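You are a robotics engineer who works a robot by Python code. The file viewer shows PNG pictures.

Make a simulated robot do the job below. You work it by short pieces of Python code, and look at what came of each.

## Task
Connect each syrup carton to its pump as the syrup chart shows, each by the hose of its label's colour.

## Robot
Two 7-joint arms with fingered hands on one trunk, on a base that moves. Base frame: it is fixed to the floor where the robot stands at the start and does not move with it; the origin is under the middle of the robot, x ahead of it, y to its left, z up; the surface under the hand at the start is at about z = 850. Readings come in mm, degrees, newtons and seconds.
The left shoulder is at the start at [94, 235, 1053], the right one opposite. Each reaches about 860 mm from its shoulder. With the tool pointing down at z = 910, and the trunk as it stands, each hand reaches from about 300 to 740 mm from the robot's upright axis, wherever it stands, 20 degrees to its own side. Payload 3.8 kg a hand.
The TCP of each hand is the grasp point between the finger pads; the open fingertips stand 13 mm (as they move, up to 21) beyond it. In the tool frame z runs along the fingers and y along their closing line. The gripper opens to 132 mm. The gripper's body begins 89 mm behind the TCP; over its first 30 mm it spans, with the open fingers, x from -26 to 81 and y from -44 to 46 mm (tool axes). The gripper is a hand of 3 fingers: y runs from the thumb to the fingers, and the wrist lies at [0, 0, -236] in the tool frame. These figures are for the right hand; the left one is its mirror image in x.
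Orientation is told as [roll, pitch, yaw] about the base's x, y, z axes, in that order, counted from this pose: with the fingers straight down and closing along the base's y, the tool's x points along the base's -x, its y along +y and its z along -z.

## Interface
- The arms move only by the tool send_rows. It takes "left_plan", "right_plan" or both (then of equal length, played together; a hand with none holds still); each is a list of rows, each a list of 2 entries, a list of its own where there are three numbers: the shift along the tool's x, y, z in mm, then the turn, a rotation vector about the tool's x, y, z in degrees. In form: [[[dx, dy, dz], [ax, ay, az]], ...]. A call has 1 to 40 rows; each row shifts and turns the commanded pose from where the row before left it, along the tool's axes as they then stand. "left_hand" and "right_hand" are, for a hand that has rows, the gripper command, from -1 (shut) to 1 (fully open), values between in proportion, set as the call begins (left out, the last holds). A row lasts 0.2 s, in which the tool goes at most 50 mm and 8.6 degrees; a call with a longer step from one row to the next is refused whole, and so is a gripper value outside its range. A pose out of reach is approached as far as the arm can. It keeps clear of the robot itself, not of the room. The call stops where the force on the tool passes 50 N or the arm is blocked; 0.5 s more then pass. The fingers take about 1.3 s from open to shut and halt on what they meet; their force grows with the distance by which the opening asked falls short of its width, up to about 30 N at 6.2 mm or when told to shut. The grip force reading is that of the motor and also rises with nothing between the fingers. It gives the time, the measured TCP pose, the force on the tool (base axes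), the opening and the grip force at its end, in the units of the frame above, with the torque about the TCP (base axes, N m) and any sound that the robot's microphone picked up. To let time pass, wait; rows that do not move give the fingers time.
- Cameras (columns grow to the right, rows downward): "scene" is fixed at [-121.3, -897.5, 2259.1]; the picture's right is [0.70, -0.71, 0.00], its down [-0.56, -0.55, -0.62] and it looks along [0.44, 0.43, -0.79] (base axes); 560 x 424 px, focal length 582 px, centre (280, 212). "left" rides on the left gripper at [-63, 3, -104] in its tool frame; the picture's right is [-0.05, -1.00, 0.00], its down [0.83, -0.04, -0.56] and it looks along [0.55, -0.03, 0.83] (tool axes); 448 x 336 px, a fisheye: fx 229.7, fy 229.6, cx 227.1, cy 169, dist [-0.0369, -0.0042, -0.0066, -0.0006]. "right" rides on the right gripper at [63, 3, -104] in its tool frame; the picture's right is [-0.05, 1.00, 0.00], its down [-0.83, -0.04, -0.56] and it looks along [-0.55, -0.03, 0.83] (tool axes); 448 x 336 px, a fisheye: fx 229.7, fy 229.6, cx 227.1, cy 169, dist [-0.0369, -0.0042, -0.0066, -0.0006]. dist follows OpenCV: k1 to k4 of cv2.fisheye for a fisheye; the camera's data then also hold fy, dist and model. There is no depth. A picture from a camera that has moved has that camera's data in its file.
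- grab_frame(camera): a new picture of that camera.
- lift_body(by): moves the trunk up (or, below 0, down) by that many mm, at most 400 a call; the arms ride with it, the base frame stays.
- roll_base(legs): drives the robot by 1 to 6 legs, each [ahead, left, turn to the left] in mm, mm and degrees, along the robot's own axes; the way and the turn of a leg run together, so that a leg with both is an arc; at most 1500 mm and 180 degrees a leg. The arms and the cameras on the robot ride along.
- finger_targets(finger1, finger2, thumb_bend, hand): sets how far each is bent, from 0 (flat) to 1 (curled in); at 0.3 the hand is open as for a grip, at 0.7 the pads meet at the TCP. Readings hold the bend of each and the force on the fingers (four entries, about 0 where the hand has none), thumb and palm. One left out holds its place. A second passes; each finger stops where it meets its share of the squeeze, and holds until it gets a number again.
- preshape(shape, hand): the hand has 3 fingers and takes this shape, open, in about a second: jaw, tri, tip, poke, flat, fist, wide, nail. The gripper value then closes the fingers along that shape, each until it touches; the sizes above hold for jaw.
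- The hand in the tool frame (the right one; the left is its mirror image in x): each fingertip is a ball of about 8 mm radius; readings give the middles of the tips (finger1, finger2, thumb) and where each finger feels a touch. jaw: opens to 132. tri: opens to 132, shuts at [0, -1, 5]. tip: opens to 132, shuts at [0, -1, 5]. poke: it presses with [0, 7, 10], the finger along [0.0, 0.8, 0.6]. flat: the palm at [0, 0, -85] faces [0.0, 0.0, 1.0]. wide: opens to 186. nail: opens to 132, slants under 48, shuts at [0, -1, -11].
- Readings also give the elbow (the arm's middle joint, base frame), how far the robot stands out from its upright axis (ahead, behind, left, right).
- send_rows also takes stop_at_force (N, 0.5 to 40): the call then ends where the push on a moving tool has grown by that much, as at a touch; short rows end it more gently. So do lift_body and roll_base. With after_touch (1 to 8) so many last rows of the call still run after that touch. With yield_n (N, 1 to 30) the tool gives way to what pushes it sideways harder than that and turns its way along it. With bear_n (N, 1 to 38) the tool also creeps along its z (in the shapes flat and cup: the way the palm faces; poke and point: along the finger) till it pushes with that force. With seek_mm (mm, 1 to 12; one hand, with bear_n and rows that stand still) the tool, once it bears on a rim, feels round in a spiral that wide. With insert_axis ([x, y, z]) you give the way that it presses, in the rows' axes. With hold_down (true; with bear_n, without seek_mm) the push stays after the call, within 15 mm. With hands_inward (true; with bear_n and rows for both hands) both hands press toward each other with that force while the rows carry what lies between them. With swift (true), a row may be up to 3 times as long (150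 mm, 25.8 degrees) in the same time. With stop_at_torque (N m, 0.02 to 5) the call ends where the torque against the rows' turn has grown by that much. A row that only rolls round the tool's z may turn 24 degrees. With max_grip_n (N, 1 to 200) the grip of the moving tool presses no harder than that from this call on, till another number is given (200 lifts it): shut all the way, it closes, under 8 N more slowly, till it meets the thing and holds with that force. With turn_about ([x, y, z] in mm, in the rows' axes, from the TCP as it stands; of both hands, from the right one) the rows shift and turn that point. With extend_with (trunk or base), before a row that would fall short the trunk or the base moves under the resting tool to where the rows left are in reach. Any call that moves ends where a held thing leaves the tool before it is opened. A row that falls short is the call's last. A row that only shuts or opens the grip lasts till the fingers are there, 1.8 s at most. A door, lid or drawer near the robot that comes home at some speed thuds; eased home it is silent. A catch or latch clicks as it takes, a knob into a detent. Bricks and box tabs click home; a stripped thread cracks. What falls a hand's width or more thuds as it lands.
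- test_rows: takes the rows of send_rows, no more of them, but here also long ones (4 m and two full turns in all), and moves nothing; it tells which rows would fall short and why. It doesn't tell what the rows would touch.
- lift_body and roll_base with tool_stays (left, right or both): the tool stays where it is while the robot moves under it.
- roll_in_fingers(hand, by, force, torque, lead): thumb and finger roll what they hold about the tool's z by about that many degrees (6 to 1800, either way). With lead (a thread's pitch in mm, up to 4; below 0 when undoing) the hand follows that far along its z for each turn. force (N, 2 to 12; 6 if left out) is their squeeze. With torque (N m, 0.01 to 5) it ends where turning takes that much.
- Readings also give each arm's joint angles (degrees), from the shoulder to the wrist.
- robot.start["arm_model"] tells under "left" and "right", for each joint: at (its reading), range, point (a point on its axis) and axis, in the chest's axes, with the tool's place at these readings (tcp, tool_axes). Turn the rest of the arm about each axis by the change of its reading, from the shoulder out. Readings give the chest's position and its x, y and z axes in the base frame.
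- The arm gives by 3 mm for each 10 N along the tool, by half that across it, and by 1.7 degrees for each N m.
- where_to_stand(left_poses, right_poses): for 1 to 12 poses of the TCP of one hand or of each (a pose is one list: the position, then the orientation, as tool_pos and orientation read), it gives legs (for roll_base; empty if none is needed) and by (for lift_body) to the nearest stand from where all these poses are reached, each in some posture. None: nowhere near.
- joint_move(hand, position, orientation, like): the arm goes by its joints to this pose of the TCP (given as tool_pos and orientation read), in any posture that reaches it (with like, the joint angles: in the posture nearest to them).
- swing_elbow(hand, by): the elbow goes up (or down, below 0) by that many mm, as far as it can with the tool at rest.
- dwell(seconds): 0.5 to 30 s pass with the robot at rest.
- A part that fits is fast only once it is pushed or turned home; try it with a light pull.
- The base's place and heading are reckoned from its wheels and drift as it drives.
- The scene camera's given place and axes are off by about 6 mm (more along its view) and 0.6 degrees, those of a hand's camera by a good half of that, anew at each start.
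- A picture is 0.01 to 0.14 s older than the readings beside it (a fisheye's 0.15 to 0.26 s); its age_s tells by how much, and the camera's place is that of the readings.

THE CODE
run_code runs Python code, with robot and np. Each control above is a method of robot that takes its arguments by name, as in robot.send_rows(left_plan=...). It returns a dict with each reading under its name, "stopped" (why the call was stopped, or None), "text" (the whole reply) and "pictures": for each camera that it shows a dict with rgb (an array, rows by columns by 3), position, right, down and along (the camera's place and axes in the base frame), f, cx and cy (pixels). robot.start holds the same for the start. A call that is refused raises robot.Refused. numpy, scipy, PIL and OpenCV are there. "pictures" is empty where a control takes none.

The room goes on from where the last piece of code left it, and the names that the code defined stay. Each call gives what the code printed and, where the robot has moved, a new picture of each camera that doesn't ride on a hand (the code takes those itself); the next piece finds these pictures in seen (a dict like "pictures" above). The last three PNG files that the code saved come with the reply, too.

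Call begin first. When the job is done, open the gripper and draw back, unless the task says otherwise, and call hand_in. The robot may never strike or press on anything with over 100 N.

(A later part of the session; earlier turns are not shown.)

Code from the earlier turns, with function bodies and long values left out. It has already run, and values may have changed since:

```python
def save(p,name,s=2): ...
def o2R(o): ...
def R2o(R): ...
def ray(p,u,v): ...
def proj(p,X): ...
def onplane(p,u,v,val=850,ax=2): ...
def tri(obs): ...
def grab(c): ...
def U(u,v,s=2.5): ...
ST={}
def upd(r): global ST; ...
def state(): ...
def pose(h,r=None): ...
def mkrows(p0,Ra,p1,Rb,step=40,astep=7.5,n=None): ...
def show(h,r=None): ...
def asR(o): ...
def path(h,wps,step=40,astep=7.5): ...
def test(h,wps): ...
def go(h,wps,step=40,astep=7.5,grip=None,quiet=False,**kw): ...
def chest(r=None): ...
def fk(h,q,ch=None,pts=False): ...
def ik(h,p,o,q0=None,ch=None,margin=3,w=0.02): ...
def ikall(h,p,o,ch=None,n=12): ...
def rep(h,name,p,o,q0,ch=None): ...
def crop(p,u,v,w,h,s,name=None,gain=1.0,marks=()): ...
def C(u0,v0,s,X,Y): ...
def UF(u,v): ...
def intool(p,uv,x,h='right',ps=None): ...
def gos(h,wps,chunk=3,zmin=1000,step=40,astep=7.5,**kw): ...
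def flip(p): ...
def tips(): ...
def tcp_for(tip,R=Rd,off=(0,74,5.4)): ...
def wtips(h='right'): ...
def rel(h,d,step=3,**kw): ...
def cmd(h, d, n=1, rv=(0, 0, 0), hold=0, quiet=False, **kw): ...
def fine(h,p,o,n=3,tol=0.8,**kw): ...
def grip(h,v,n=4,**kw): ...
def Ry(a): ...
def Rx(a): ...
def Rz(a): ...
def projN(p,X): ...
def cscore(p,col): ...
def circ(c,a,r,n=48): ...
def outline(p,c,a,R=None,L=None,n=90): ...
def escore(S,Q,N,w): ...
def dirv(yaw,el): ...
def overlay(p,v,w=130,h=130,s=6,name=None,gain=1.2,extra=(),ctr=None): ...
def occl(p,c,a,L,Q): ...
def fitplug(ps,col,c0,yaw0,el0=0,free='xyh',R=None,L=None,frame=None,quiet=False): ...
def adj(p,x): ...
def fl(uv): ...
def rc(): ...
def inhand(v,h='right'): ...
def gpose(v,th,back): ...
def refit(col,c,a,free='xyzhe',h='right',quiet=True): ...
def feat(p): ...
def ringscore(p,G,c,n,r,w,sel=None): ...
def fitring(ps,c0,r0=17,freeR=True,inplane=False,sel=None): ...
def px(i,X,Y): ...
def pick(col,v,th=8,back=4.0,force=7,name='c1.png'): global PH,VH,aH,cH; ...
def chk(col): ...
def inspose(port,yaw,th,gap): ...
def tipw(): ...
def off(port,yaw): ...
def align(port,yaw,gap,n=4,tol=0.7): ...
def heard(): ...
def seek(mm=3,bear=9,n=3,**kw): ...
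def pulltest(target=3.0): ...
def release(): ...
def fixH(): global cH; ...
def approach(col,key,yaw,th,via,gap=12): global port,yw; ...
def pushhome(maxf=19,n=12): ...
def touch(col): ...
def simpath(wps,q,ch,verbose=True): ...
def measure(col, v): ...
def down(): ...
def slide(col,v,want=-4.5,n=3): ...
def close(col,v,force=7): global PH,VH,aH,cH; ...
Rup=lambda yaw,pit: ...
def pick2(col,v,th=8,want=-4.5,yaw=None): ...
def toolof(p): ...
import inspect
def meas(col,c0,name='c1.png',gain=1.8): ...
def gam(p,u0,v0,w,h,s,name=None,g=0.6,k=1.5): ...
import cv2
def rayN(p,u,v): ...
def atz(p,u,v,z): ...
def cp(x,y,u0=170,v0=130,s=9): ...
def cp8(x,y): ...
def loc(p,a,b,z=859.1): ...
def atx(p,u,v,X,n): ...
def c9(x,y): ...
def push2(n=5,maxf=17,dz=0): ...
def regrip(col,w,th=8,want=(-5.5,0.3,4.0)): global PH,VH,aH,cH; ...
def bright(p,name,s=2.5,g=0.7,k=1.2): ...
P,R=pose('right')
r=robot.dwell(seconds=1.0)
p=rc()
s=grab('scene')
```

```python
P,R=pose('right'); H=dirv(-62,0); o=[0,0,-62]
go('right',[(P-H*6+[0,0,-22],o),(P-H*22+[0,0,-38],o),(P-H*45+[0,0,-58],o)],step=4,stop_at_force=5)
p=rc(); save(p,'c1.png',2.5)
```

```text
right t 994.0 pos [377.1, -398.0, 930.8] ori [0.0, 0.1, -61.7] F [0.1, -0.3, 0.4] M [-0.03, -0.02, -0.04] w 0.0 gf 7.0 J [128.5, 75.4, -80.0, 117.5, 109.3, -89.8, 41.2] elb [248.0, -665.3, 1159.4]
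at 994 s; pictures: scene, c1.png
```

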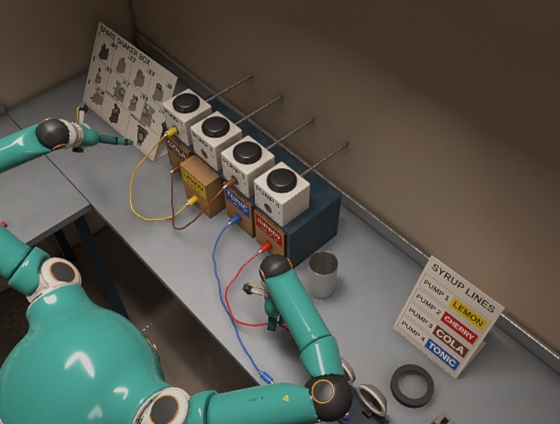

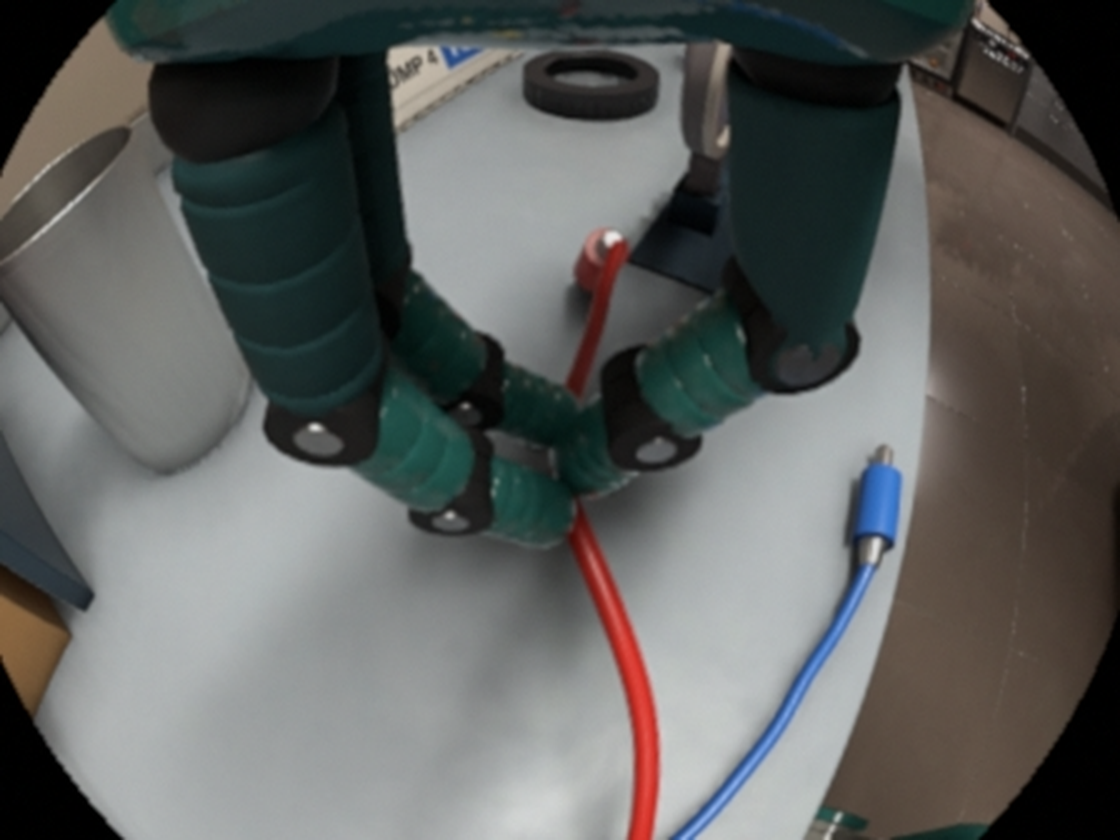

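```python
P,R=pose('right'); L=dirv(28,0)
go('right',[(P-H*22+L*8,o),(P-H*34+L*12+[0,0,-14],o)],step=4,stop_at_force=5)
p=rc(); save(p,'c1.png',2.5)
```

```text
right t 996.8 pos [373.6, -363.7, 918.0] ori [-0.1, 0.1, -62.3] F [0.2, -0.3, -1.5] M [-0.04, -0.02, 0.0] w 0.0 gf 6.8 J [128.1, 69.7, -80.0, 118.1, 107.9, -88.0, 47.5] elb [270.9, -647.1, 1155.8]
at 997 s; pictures: scene, c1.png
```

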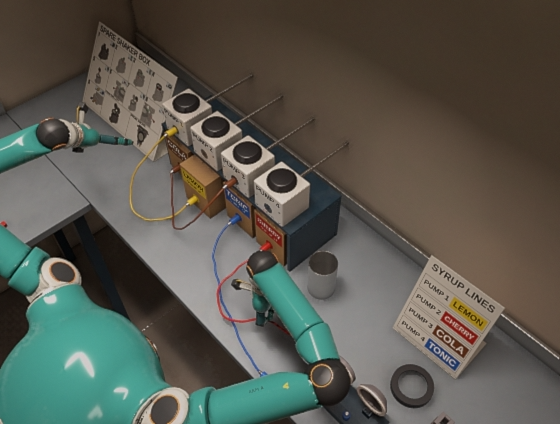

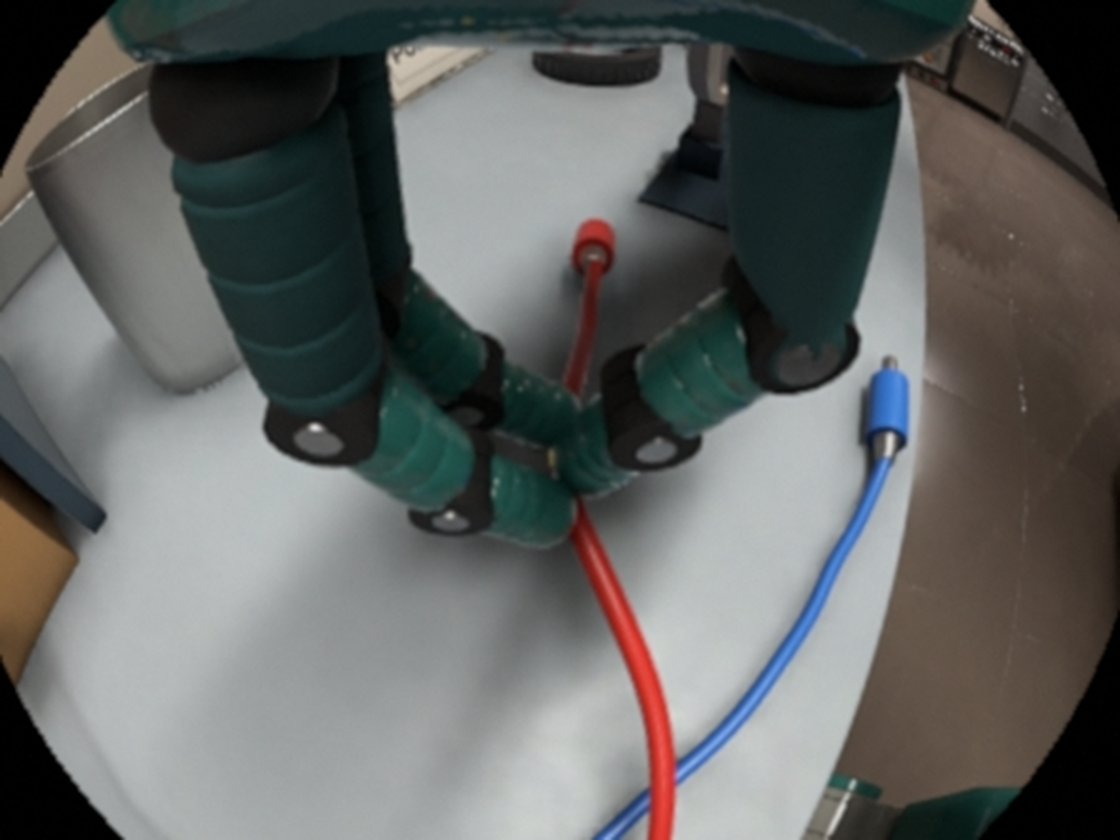

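```python
P,R=pose('right')
go('right',[(P-H*8+[0,0,-22],o),(P-H*8+[0,0,-48],o)],step=4,stop_at_force=3)
p=rc(); save(p,'c0.png',2)
grip('right',-0.85,6)
p=rc(); save(p,'c1.png',2.5)
```

```text
right t 1000.1 pos [368.1, -355.6, 868.8] ori [0.1, -0.2, -62.0] F [-0.2, -0.2, 0.6] M [0.0, 0.0, -0.02] w 0.0 gf 6.7 J [124.9, 67.9, -83.8, 120.7, 102.3, -83.0, 50.2] elb [278.1, -641.3, 1136.1]  
right t 1002.6 pos [368.2, -355.5, 869.2] ori [0.1, -0.2, -62.0] F [0.4, -0.2, 0.9] M [0.01, 0.03, -0.03] w 9.1 gf 0.0 J [124.9, 67.9, -83.7, 120.7, 102.4, -83.0, 50.2] elb [278.1, -641.3, 1136.1]  
   tips [[12.0, 13.2, 5.2], [-11.6, 12.5, 5.2], [0.1, -13.7, 4.1]] [0.0, 0.0, 0.0, 0.0, 0.0, 0.1]
at 1003 s; pictures: scene, c0.png, c1.png
```

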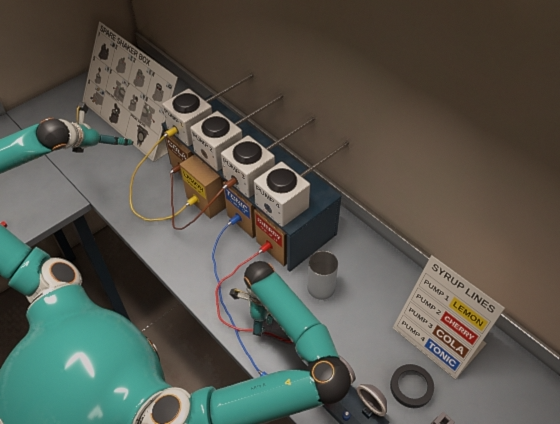

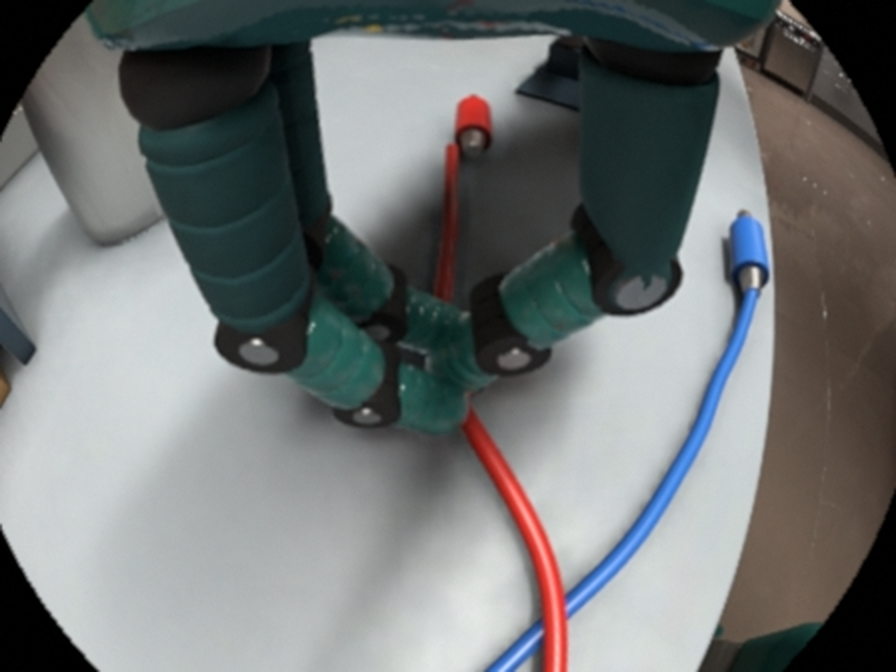

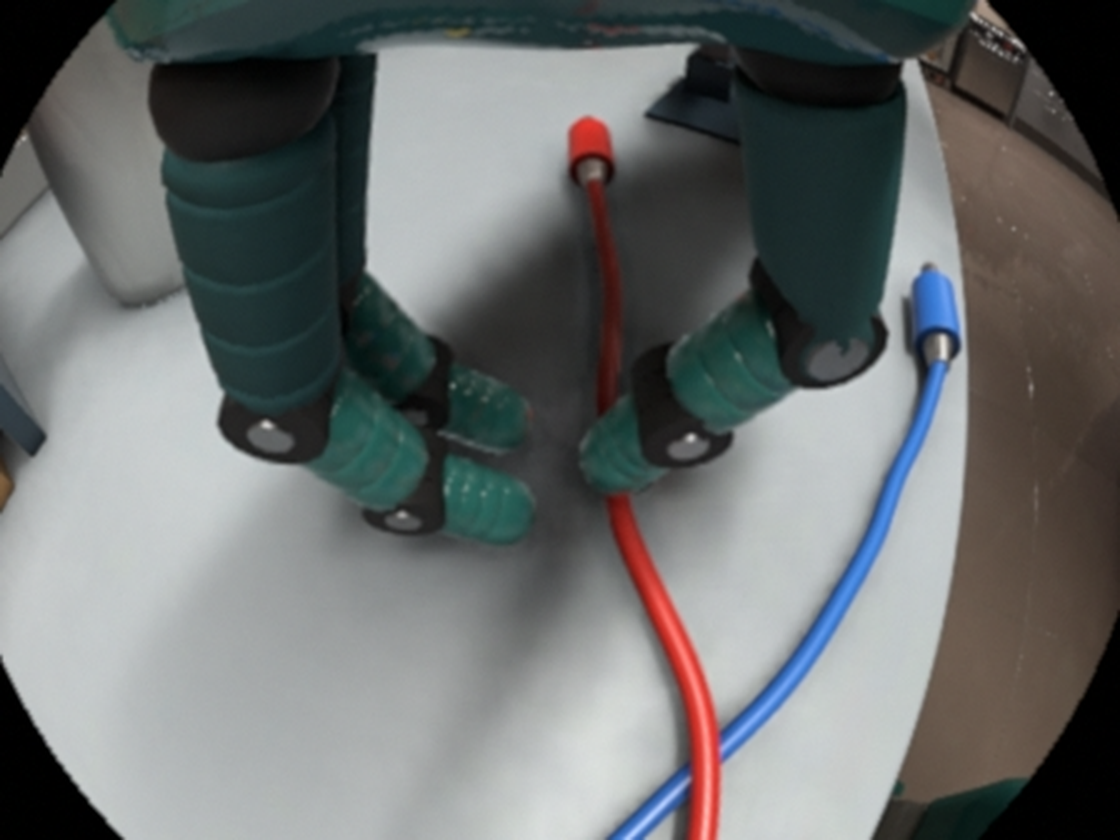

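```python
P,R=pose('right')
go('right',[(P+[0,0,20],o),(P+[10,-20,60],o)],step=8)
grip('right',-0.45,3)
p=rc(); save(p,'c1.png',2)
c0=atz(p,0,0,859) if False else None
# colour blob for a first guess
im=p['rgb'].astype(int); m=(im[...,0]>110)&(im[...,0]>2.2*im[...,1])&(im[...,0]>2.2*im[...,2])
m2=cv2.erode(m.astype(np.uint8),np.ones((10,10),np.uint8))
n_,lab,st,cen=cv2.connectedComponentsWithStats(m2)
for i in range(1,n_): print(cen[i],st[i,4],atz(p,*cen[i],859.1))
```

```text
right t 1004.9 pos [379.8, -375.3, 929.1] ori [0.2, -0.2, -62.0] F [-0.3, -0.4, 0.2] M [0.0, 0.04, -0.02] w 8.4 gf 0.1 J [130.8, 71.8, -81.3, 116.7, 109.6, -89.1, 44.2] elb [259.7, -647.7, 1158.7]  
right t 1006.0 pos [379.8, -375.3, 929.4] ori [0.1, -0.2, -62.0] F [0.5, 0.2, 0.8] M [0.02, -0.03, -0.01] w 36.3 gf 0.0 J [130.9, 71.7, -81.3, 116.6, 109.6, -89.1, 44.2] elb [263.6, -652.2, 1159.4]  
   tips [[11.6, 25.3, 4.4], [-11.4, 26.4, 4.8], [0.3, -27.2, 3.4]] [0.0, 0.1, 0.0, 0.0, 0.0, 0.0]
at 1006 s; pictures: scene, c1.png
```

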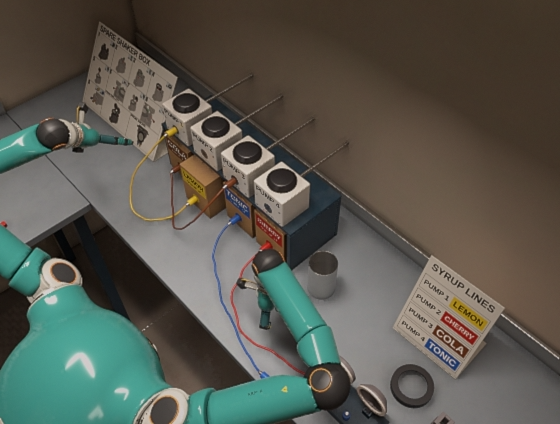

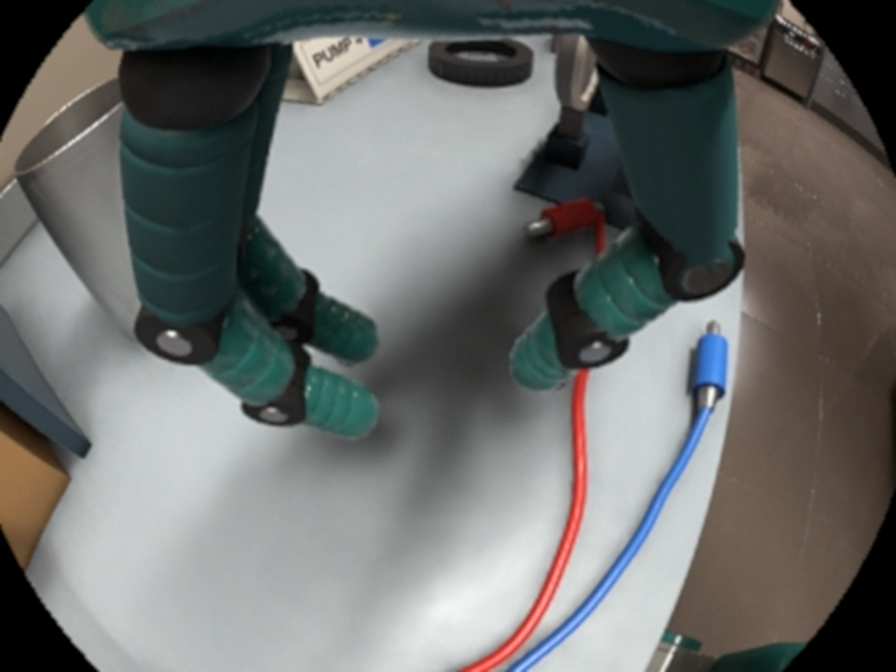

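```python
pA=p
go('right',[([360,-430,975],[0,0,-62])],step=12)
pB=rc(); save(pB,'c0.png',2.5)
go('right',[([375,-450,1010],[0,-8,-10])],step=12,astep=6)
pC=rc(); save(pC,'c1.png',2.5)
```

```text
right t 1007.9 pos [359.0, -430.4, 974.9] ori [0.0, 0.2, -61.9] F [-0.6, 0.7, -0.5] M [-0.02, 0.02, 0.0] w 36.4 gf 0.1 J [133.2, 82.2, -77.3, 118.6, 115.4, -95.5, 38.3] elb [219.3, -689.5, 1168.8]  
right t 1010.2 pos [375.1, -449.5, 1009.6] ori [-0.2, -7.9, -9.7] F [0.3, -0.1, 0.3] M [0.02, 0.0, 0.03] w 36.4 gf 0.0 J [132.9, 84.9, -71.6, 119.0, 110.6, -98.9, -15.3] elb [204.4, -701.2, 1175.0]
at 1010 s; pictures: scene, c0.png, c1.png
```

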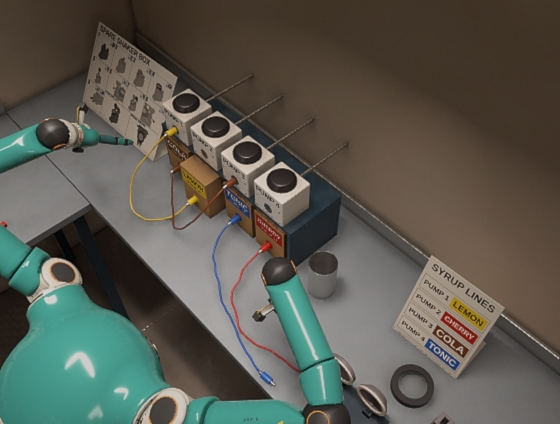

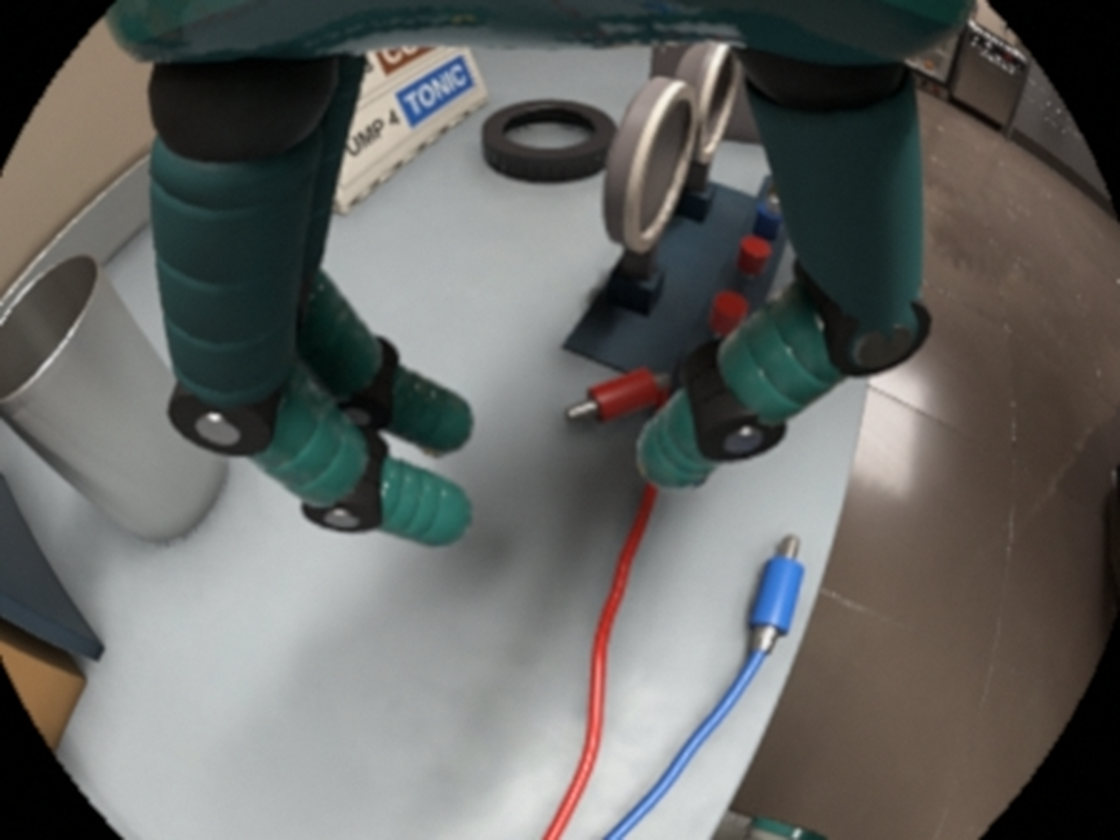

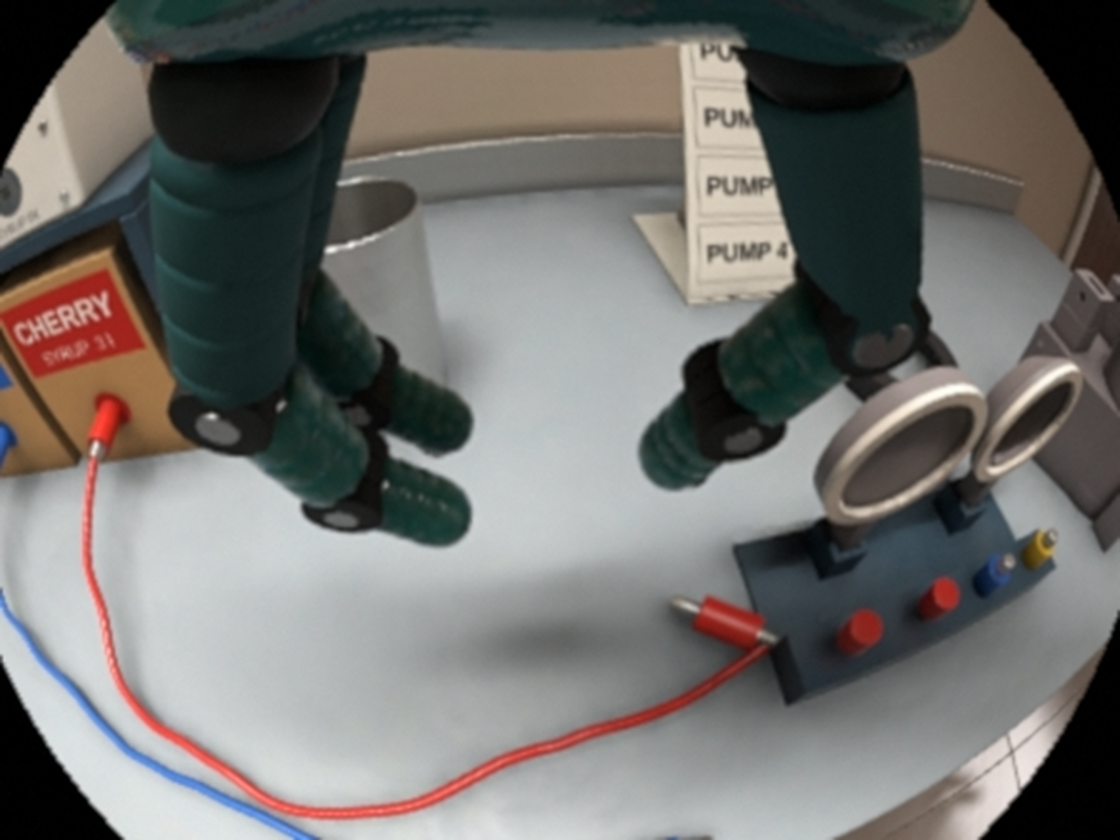

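```python
A,B,hd,l=loc(pC,(760,634),(702,613)); print(A,B,hd,l)
v=fitplug([pB,pC],'red',(A+B)/2,hd)
print('plate corner',atz(pC,733/2.5,545/2.5,854),atz(pB,563/2.5,347/2.5,854),'front corner',atz(pC,786/2.5,704/2.5,852))
def T2(*obs):
    A=np.zeros((3,3));b=np.zeros(3)
    for p,u,v in obs:
        d=rayN(p,u/2.5-0.3,v/2.5-0.3);o=np.array(p['position'],float);M=np.eye(3)-np.outer(d,d);A+=M;b+=M@o
    X=np.linalg.solve(A,b)
    return X,[round(float(np.linalg.norm(np.cross(X-np.array(p['position']),rayN(p,u/2.5-0.3,v/2.5-0.3)))),1) for p,u,v in obs]
print('disc centre',T2((pB,660,165),(pC,908,452)))
print('red knob',T2((pB,728,305),(pC,865,628)))
print('block',T2((pB,636,280),(pC,836,545)))
for q in [(740,662),(680,703),(600,730),(500,762),(420,805)]: print(atz(pC,q[0]/2.5,q[1]/2.5,855))
for q in [(818,490),(985,400),(940,368),(850,525)]: print('disc rim',atx(pC,q[0]/2.5,q[1]/2.5,np.array([385,0,0]),np.array([1.,0,0])))
```

```text
[ 360.5 -543.3  859.1] [ 379.5 -520.   859.1] 50.88926102362651 30.083633769144953
fit red [ 371.1 -531.   859.1] yaw 50.1 el 0.0 R 8.55 L 30.0 score 2.20
plate corner [ 411.4 -551.   854. ] [ 410.8 -551.4  854. ] front corner [ 323.5 -546.2  852. ]
disc centre (array([ 384.8, -595.9,  949.1]), [0.1, 0.1])
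red knob (array([ 336.4, -569.5,  902.5]), [0.9, 0.9])
block (array([ 387.1, -593.5,  875.9]), [1.3, 1.3])
[ 350.9 -530.8  855. ]
[ 340.9 -497.7  855. ]
[ 338.5 -460.7  855. ]
[ 333.3 -416.4  855. ]
[ 318.4 -379.1  855. ]
disc rim [ 385.  -552.4  939.8]
disc rim [ 385.  -636.1  969.9]
disc rim [ 385.  -584.   997.2]
disc rim [ 385.  -591.5  895.8]
at 1010 s; pictures: none, as the robot has not moved
```

```python
print(ST['left_tool_pos'],ST['left_orientation'],ST['left_joint angles'],ST['left_elbow'])
print([j['range'] for j in robot.start['arm_model']['left']['joints']] if 'joints' in robot.start['arm_model']['left'] else robot.start['arm_model']['left'].keys())
q=np.array(ST['left_joint angles'],float)
wl=[([385,80,1160],[0,-25,55]),([380,-120,1150],[0,-5,85]),([350,-300,1100],[0,0,108]),([326,-398,1000],[0,0,108]),([326,-398,864],[0,0,108]),([360,-325,900],[0,0,108])]
for i,(pp,oo) in enumerate(wl):
    r_=rep('left',str(i),pp,oo,q)
    if r_ is not None: q=r_ if not isinstance(r_,tuple) else r_[0]
```

```text
[367.4, 245.3, 1147.6] [0.3, -44.7, 28.8] [81.3, 142.7, -25.5, 119.5, -76.2, 73.3, -35.3] [-50.1, 261.6, 1242.0]
dict_keys(['at', 'range', 'point', 'axis', 'slides', 'tcp', 'tool_axes'])
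left 0 [ 16. 145.  46.  94. -61. 104.   4.] err 0.1 elb [ 112.  189. 1293.]
left 1 [-16. 145.  90.  94. -52.  99.  58.] err 66.3 elb [ 190.  183. 1249.]
left 2 [-19. 145.  90. 112. -50.  66.  95.] err 141.5 elb [ 197.  184. 1241.]
left 3 [-30. 145.  90. 125. -62.  46. 104.] err 201.4 elb [ 221.  188. 1210.]
left 4 [-50. 145.  90. 131. -83.  40. 109.] err 215.3 elb [ 246.  201. 1146.]
left 5 [-45. 145.  90. 125. -76.  49. 102.] err 160.8 elb [ 242.  197. 1163.]
at 1010 s; pictures: none, as the robot has not moved
```

```python
print(robot.start['arm_model']['left']['range'],robot.start['arm_model']['right']['range'])
print(robot.start['arm_model']['left']['at'],robot.start['arm_model']['right']['at'])
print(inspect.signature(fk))
rng=np.array(robot.start['arm_model']['left']['range'],float)
rs=np.random.default_rng(0)
sol=[]
for i in range(60):
    q0=rng[:,0]+5+(rng[:,1]-rng[:,0]-10)*rs.random(7)
    r_=ik('left',np.array([326,-398,864.]),[0,0,108],q0,None,6,0.002)
    if r_[1]<1: sol.append(r_[0])
for s_ in sorted(sol,key=lambda q:(round(q[5]/60),q[0])): print(np.round(s_), np.round(fk('left',s_,None,True)[-1][3]) if False else '')
print(fk('left',sol[0]))
```

```text
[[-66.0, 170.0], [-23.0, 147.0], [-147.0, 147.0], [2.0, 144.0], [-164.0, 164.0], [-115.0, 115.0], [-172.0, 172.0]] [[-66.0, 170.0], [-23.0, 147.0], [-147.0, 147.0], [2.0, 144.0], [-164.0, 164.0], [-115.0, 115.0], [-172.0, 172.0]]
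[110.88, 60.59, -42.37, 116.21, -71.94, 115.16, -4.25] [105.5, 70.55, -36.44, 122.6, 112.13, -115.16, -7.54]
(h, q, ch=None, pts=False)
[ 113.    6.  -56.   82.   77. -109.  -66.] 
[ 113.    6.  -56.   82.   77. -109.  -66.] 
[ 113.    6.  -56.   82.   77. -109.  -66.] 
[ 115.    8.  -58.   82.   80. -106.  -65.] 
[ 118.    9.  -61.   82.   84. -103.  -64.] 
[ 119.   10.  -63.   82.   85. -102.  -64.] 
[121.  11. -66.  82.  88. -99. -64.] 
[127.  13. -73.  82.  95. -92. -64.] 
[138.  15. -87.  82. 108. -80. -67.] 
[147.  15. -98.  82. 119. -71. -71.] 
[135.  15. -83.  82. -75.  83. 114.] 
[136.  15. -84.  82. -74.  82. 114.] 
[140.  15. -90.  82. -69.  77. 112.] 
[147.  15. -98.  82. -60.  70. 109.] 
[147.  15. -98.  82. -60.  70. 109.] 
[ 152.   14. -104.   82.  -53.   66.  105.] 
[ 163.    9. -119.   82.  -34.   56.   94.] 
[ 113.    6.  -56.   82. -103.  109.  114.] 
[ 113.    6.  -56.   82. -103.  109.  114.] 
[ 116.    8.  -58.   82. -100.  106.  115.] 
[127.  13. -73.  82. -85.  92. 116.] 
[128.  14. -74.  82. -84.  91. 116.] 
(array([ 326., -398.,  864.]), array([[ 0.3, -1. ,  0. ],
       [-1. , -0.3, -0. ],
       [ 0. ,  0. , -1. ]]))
at 1010 s; pictures: none, as the robot has not moved
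```

```python
gos('right',[([370,-470,1110],[0,-8,20])],zmin=1000,step=20,astep=6,chunk=4)
r=robot.roll_base(legs=[[0,-90,0]]); upd(r); print(r['stopped'],ST['robot x, y, heading'],ST['right_tool_pos'],ST['left_tool_pos'])
qa=np.array(ST['left_joint angles'],float)
tp=np.array([370,-120,1160.]); to=[0,-10,60]
qb,e=ik('left',tp,to,np.array([142,50,-65,100,-62,108,55.]),None,4,0.002)[:2]; print(qa,qb,e)
for s in np.linspace(0,1,9):
    q=qa+(qb-qa)*s; f=fk('left',q,None,True)
    print(np.round(f[0]),'z',np.round(f[1][:,2],2),'elb',np.round(f[2][3]),'wr',np.round(f[2][5]))
```

```text
right t 1012.4 pos [369.1, -471.3, 1110.5] ori [0.2, -8.1, 19.6] F [0.2, 1.5, 0.1] M [0.01, 0.01, -0.04] w 36.4 gf 0.0 J [139.6, 85.2, -64.3, 105.4, 118.6, -111.0, -50.9] elb [193.5, -699.7, 1193.9]  
None [-66.5, -309.2, -0.9] [368.0, -561.8, 1112.0] [364.7, 154.4, 1148.9]
[ 81.3 142.7 -25.5 119.5 -76.2  73.3 -35.3] [166.   71.6 -93.   96.7 -55.9 111.   30.9] 9.024407776651852
[ 365.  154. 1150.] z [ 0.6  0.3 -0.7] elb [ -53.  169. 1241.] wr [ 220.   72. 1318.]
[ 374.  146. 1121.] z [ 0.6  0.2 -0.8] elb [ -27.  202. 1203.] wr [ 236.  103. 1307.]
[ 389.  118. 1097.] z [ 0.5  0.  -0.8] elb [  12.  222. 1174.] wr [ 263.  115. 1297.]
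[ 403.   77. 1084.] z [ 0.5 -0.1 -0.9] elb [  59.  228. 1158.] wr [ 297.  106. 1293.]
[ 412.   30. 1082.] z [ 0.3 -0.2 -0.9] elb [ 108.  221. 1156.] wr [ 329.   77. 1298.]
[ 412.  -18. 1089.] z [ 0.2 -0.2 -0.9] elb [ 152.  201. 1170.] wr [ 354.   32. 1313.]
[ 405.  -61. 1104.] z [ 0.2 -0.2 -1. ] elb [ 186.  171. 1198.] wr [ 367.  -24. 1335.]
[ 391.  -96. 1126.] z [ 0.1 -0.  -1. ] elb [ 205.  133. 1236.] wr [ 364.  -87. 1361.]
[ 372. -122. 1154.] z [ 0.1  0.1 -1. ] elb [ 206.   90. 1279.] wr [ 347. -150. 1388.]
at 1014 s; pictures: scene
```

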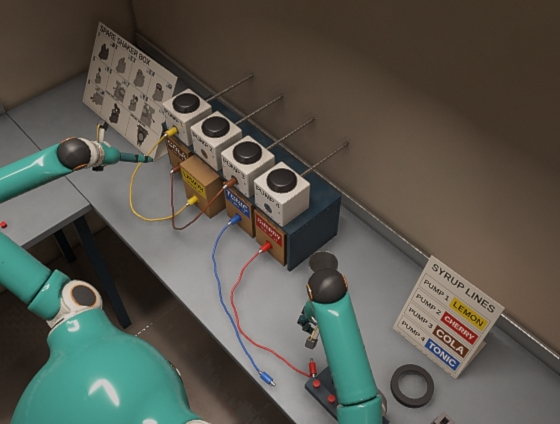

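```python
grip('left',-0.6,6)
r=robot.lift_body(by=80); upd(r); print(r['stopped'],ST['chest position'],ST['right_tool_pos'],ST['left_tool_pos'])
qa=np.array(ST['left_joint angles'],float)
tp=np.array([360,-190,1170.]); to=[0,-8,80]
qb,e=ik('left',tp,to,np.array([142,50,-65,100,-62,108,55.]),None,6,0.002)[:2]; print(qa,qb,e)
zs=[]
for s in np.linspace(0,1,9):
    q=qa+(qb-qa)*s; f=fk('left',q,None,True); zs.append(f[0][2])
    print(np.round(f[0]),'z',np.round(f[1][:,2],2),'elb',np.round(f[2][3]),'wr',np.round(f[2][5]))
```

```text
left t 1017.3 pos [364.7, 154.5, 1148.7] ori [0.3, -44.8, 29.0] F [-1.1, 0.4, 0.4] M [0.01, 0.01, -0.01] w 24.7 gf 0.0 J [81.3, 142.7, -25.5, 119.5, -76.2, 73.3, -35.3] elb [-53.4, 171.6, 1240.6]  
   tips [[-12.2, 21.1, 5.0], [11.5, 21.7, 5.5], [0.2, -21.5, 3.8]] [0.0, 0.1, 0.0, 0.0, 0.1, 0.0]
None [-41.9, -310.6, 1128.4] [367.8, -561.1, 1189.6] [364.0, 153.5, 1227.8]
[ 65.1 135.2 -19.4 117.  -79.9  74.1 -32.9] [138.9  59.5 -78.1  97.  -59.4 109.   61.8] 2.171862809648532e-05
[ 366.  154. 1226.] z [ 0.6  0.3 -0.7] elb [ -48.  180. 1323.] wr [ 221.   72. 1394.]
[ 377.  140. 1193.] z [ 0.6  0.2 -0.8] elb [ -19.  209. 1286.] wr [ 241.   96. 1382.]
[ 392.  106. 1166.] z [ 0.5  0.  -0.9] elb [  22.  224. 1256.] wr [ 270.  101. 1368.]
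[ 405.   58. 1148.] z [ 0.4 -0.1 -0.9] elb [  71.  225. 1237.] wr [ 305.   85. 1360.]
[ 412.    2. 1139.] z [ 0.3 -0.2 -0.9] elb [ 122.  212. 1232.] wr [ 338.   49. 1359.]
[ 410.  -55. 1139.] z [ 0.2 -0.2 -1. ] elb [ 170.  185. 1240.] wr [ 363.   -5. 1366.]
[ 399. -108. 1146.] z [ 0.1 -0.1 -1. ] elb [ 209.  147. 1260.] wr [ 375.  -72. 1378.]
[ 382. -154. 1156.] z [ 0. -0. -1.] elb [ 235.   99. 1290.] wr [ 373. -146. 1392.]
[ 360. -190. 1170.] z [ 0.   0.1 -1. ] elb [ 246.   45. 1326.] wr [ 354. -222. 1404.]
at 1019 s; pictures: scene
```

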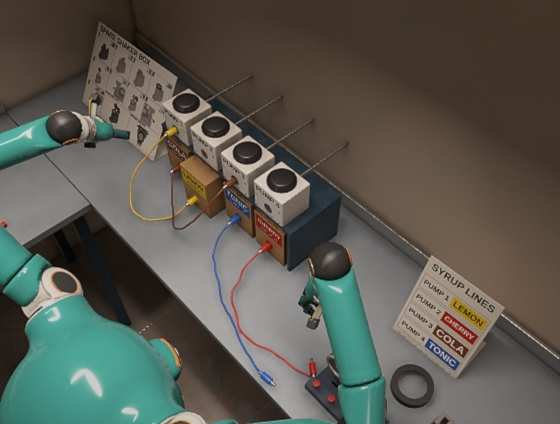

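```python
try:
    r=robot.joint_move(hand='left',position=tp.tolist(),orientation=to,like=qb.tolist()); upd(r); show('left')
except robot.Refused as e: print('refused',e)
show('right')
```

```text
left t 1022.1 pos [358.3, -190.5, 1170.3] ori [0.0, -7.8, 79.9] F [-0.3, 0.0, -0.1] M [0.0, -0.01, 0.04] w 24.7 gf 0.0 J [136.4, 59.1, -76.2, 97.2, -60.5, 109.4, 62.3] elb [247.8, 47.5, 1325.1]  
right t 1022.1 pos [367.8, -561.4, 1191.8] ori [0.3, -8.1, 19.7] F [0.6, -0.9, -0.9] M [-0.01, -0.02, 0.01] w 36.4 gf 0.2 J [116.1, 77.7, -49.4, 101.3, 112.4, -114.7, -51.4] elb [191.4, -777.8, 1259.9]
at 1022 s; pictures: scene
```

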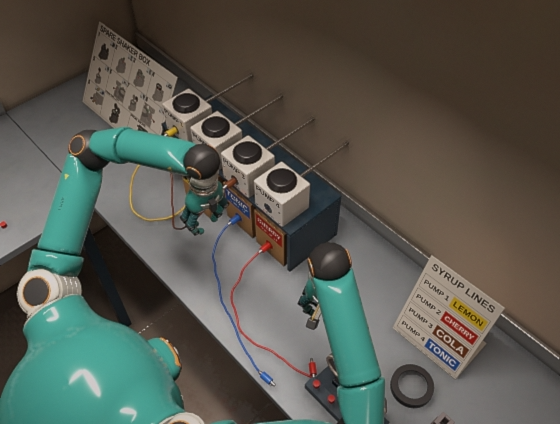

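```python
r=robot.lift_body(by=-80); upd(r); show('left'); show('right'); print(ST['chest position'])
wps=[([350,-590,1080],[0,-5,70])]
test('right',wps)
gos('right',wps,zmin=1000,step=20,astep=6,chunk=4)
p=rc(); save(p,'c0.png',2.5)
pl=grab('left'); save(pl,'c1.png',2.5)
```

```text
left t 1023.6 pos [359.6, -190.9, 1091.9] ori [0.0, -7.8, 79.8] F [-0.4, -0.3, -0.4] M [-0.02, -0.04, 0.03] w 24.7 gf 0.0 J [143.1, 60.7, -68.1, 101.1, -59.9, 115.2, 69.5] elb [283.5, 49.6, 1218.1]  
right t 1023.6 pos [367.1, -561.3, 1112.6] ori [0.3, -8.2, 19.7] F [0.3, -0.5, 0.0] M [0.03, 0.0, -0.01] w 36.4 gf 0.2 J [131.4, 82.9, -52.8, 105.1, 116.6, -115.2, -48.3] elb [206.8, -784.5, 1178.6]  
[-17.1, -310.5, 1046.4]
every row is in reach
right fingertips at the last pose, as now bent (base frame): [[322.0, -593.0, 1073.0], [330.0, -570.0, 1075.0], [376.0, -600.0, 1075.0]]
right t 1026.7 pos [349.3, -588.6, 1078.6] ori [0.1, -4.7, 70.1] F [0.6, 0.2, 0.2] M [-0.01, 0.0, -0.01] w 36.4 gf 0.0 J [127.9, 89.7, -56.2, 107.5, 121.2, -112.5, -103.4] elb [178.0, -808.3, 1165.4]
at 1027 s; pictures: scene, c0.png, c1.png
```

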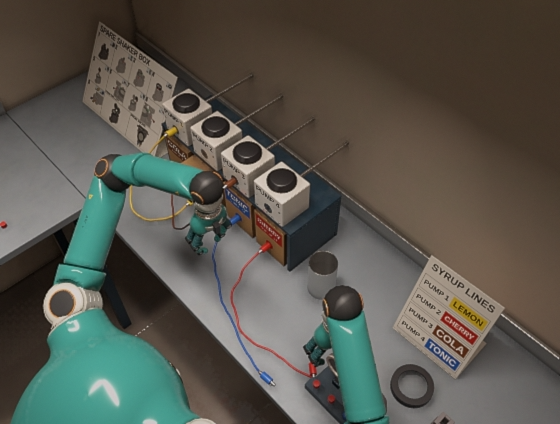

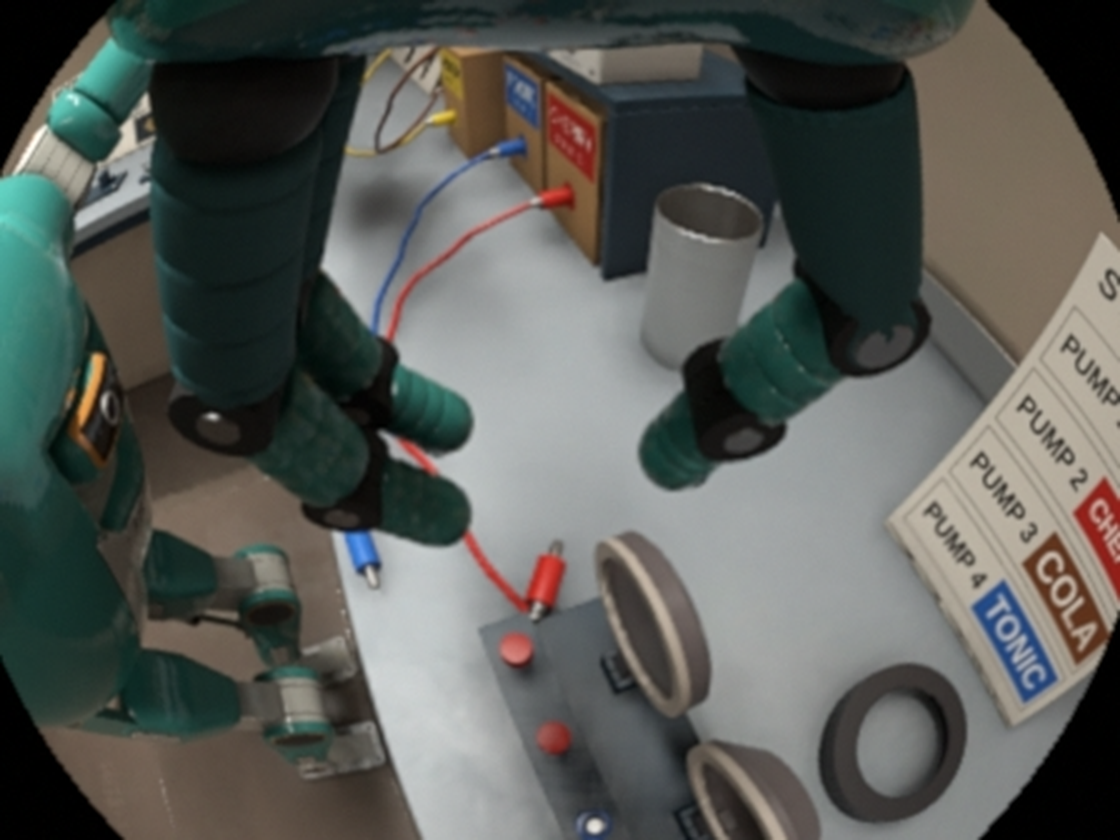

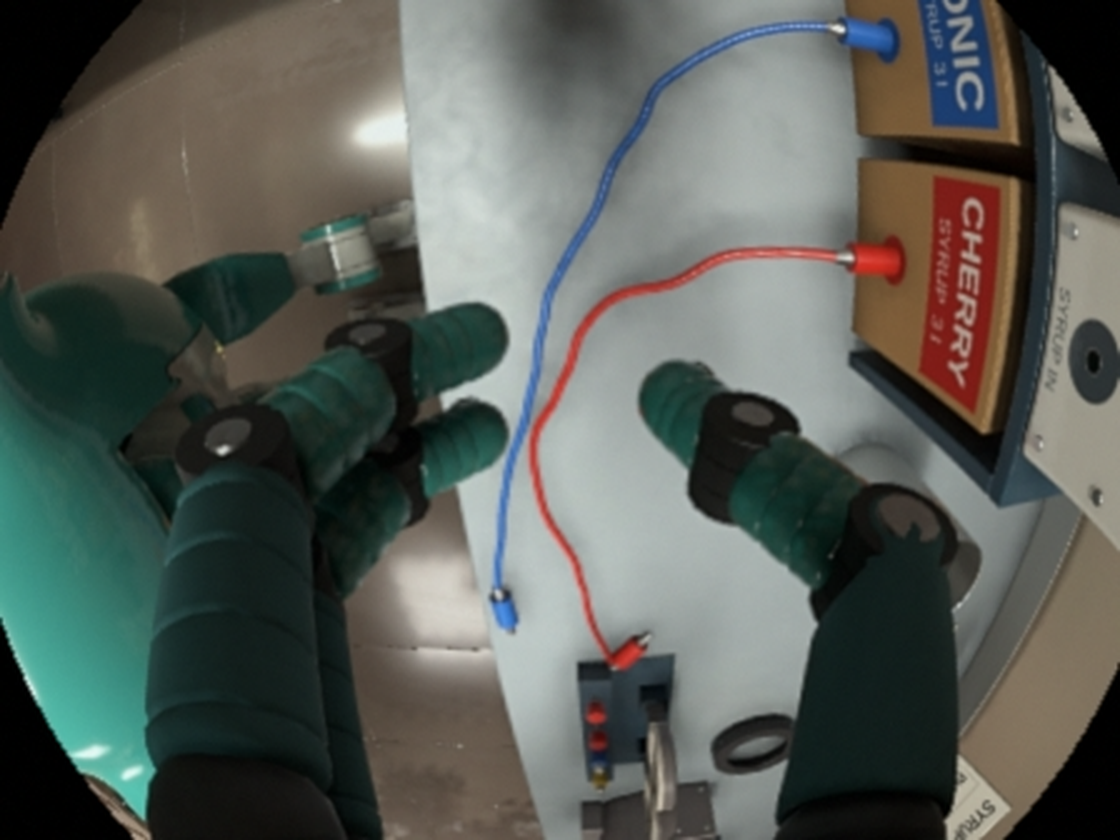

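```python
pts=[atz(pl,q[0]/2.5-0.3,q[1]/2.5-0.3,855) for q in [(612,660),(590,615),(575,560),(560,537),(545,510),(534,460),(550,405)]]
L_=0
for i,q in enumerate(pts):
    if i: L_+=np.linalg.norm(q-pts[i-1])
    print(q,round(L_))
c=(pts[3]+pts[4])/2; d=pts[4]-pts[2]; hl=np.degrees(np.arctan2(d[1],d[0])); print(c,hl)
wps=[([345,-300,1050],[0,0,100]),([c[0],c[1],925],[0,0,hl])]
test('left',wps)
gos('left',wps,zmin=1000,step=20,astep=6,chunk=4)
pl=grab('left'); save(pl,'c1.png',2.5)
```

```text
[ 355.9 -553.4  855. ] 0
[ 342. -490.  855.] 65
[ 336.8 -427.2  855. ] 128
[ 328.3 -403.1  855. ] 154
[ 320.7 -377.   855. ] 181
[ 319.3 -334.3  855. ] 223
[ 336.2 -294.3  855. ] 267
[ 324.5 -390.   855. ] 107.76335083706245
every row is in reach
left fingertips at the last pose, as now bent (base frame): [[301.0, -385.0, 919.0], [309.0, -407.0, 919.0], [346.0, -383.0, 921.0]]
left t 1031.0 pos [324.3, -391.6, 926.6] ori [-0.2, -0.2, 107.8] F [-0.1, -0.3, 0.1] M [0.02, -0.02, -0.04] w 24.7 gf 0.0 J [142.5, 34.3, -86.2, 101.1, -66.1, 81.0, 113.1] elb [324.4, -94.3, 1195.1]
at 1031 s; pictures: scene, c1.png
```

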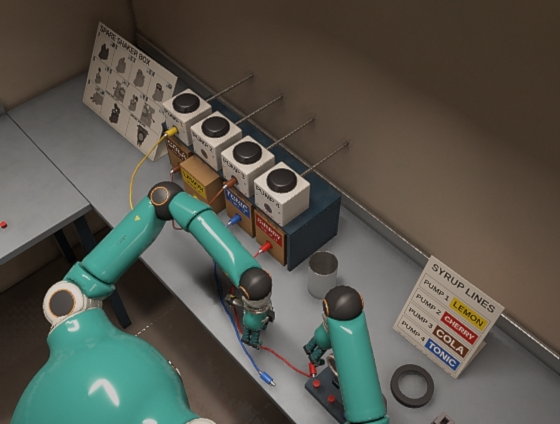

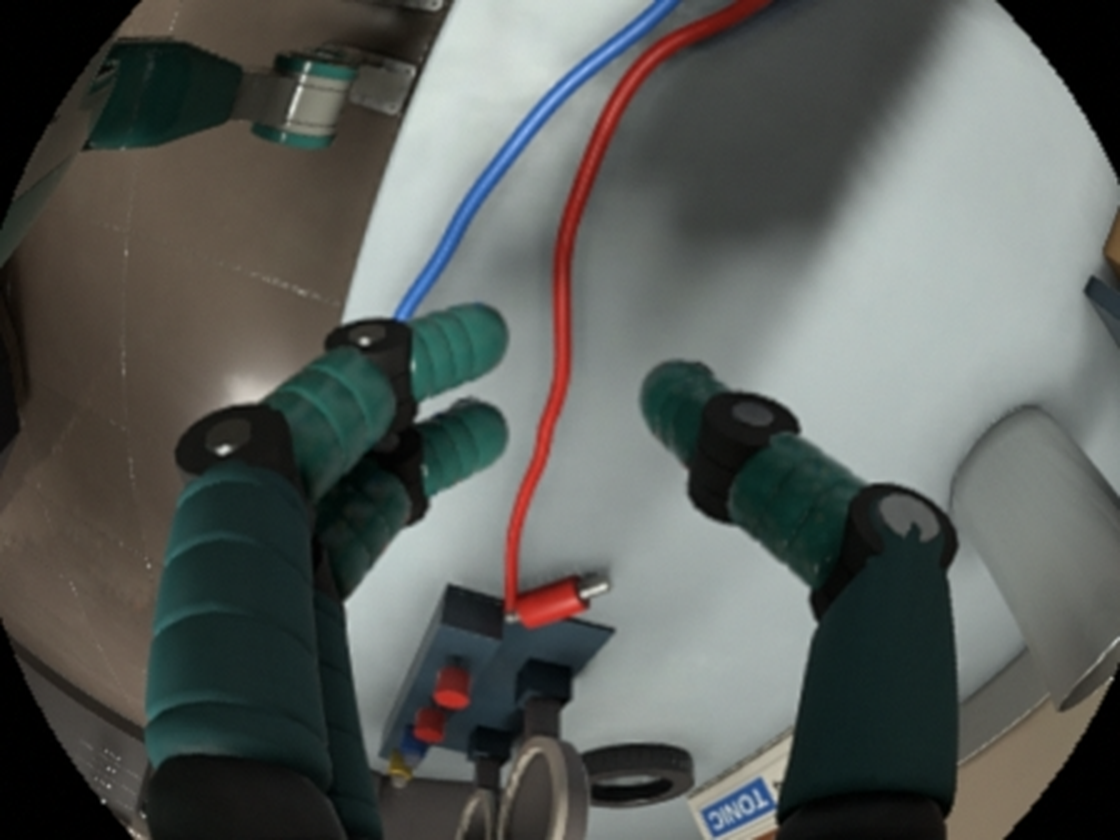

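```python
pts=[atz(pl,q[0]/2.5-0.3,q[1]/2.5-0.3,854.5) for q in [(563,340),(562,280),(568,230),(582,180)]]
for q in pts: print(q)
c=pts[1]; 
fine('left',np.array([c[0],c[1],874]),[0,0,108],n=2,step=8,stop_at_force=3)
rel('left',(0,0,-10),1.5,stop_at_force=2)
cmd('left',(0,0,0),n=1,hold=3)
pl=grab('left'); save(pl,'c1.png',2.5); print(wtips('left'))
```

```text
[ 332.6 -410.4  854.5]
[ 324.7 -390.1  854.5]
[ 320.6 -373.5  854.5]
[ 318.8 -356.7  854.5]
left t 1034.3 pos [325.3, -391.1, 875.5] ori [0.2, 0.1, 108.2] F [0.3, -0.2, 0.6] M [0.05, 0.0, 0.04] w 24.7 gf 0.1 J [138.2, 33.0, -89.3, 103.4, -71.3, 76.2, 115.5] elb [333.3, -99.4, 1171.4]  
left t 1036.2 pos [325.7, -390.1, 865.1] ori [0.2, 0.1, 108.2] F [0.6, -0.1, 0.5] M [0.01, 0.03, -0.03] w 24.7 gf 0.0 J [137.4, 32.7, -89.9, 103.7, -72.3, 75.4, 115.8] elb [337.9, -96.9, 1167.7]  
left t 1037.1 pos [325.7, -390.1, 865.0] ori [0.2, 0.1, 108.1] F [0.2, 0.5, 1.0] M [0.02, 0.01, 0.02] w 24.7 gf 0.2 J [137.4, 32.7, -89.9, 103.6, -72.3, 75.4, 115.8] elb [337.9, -96.9, 1167.7]  
   mean F [-0.1, -0.08, -0.01] fing [0.0, 0.0, 0.0, 0.1, 0.0, 0.1] 
[[ 301.8 -385.1  860.1]
 [ 308.6 -407.8  859.6]
 [ 346.2 -383.6  861.1]]
at 1037 s; pictures: scene, c1.png
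```

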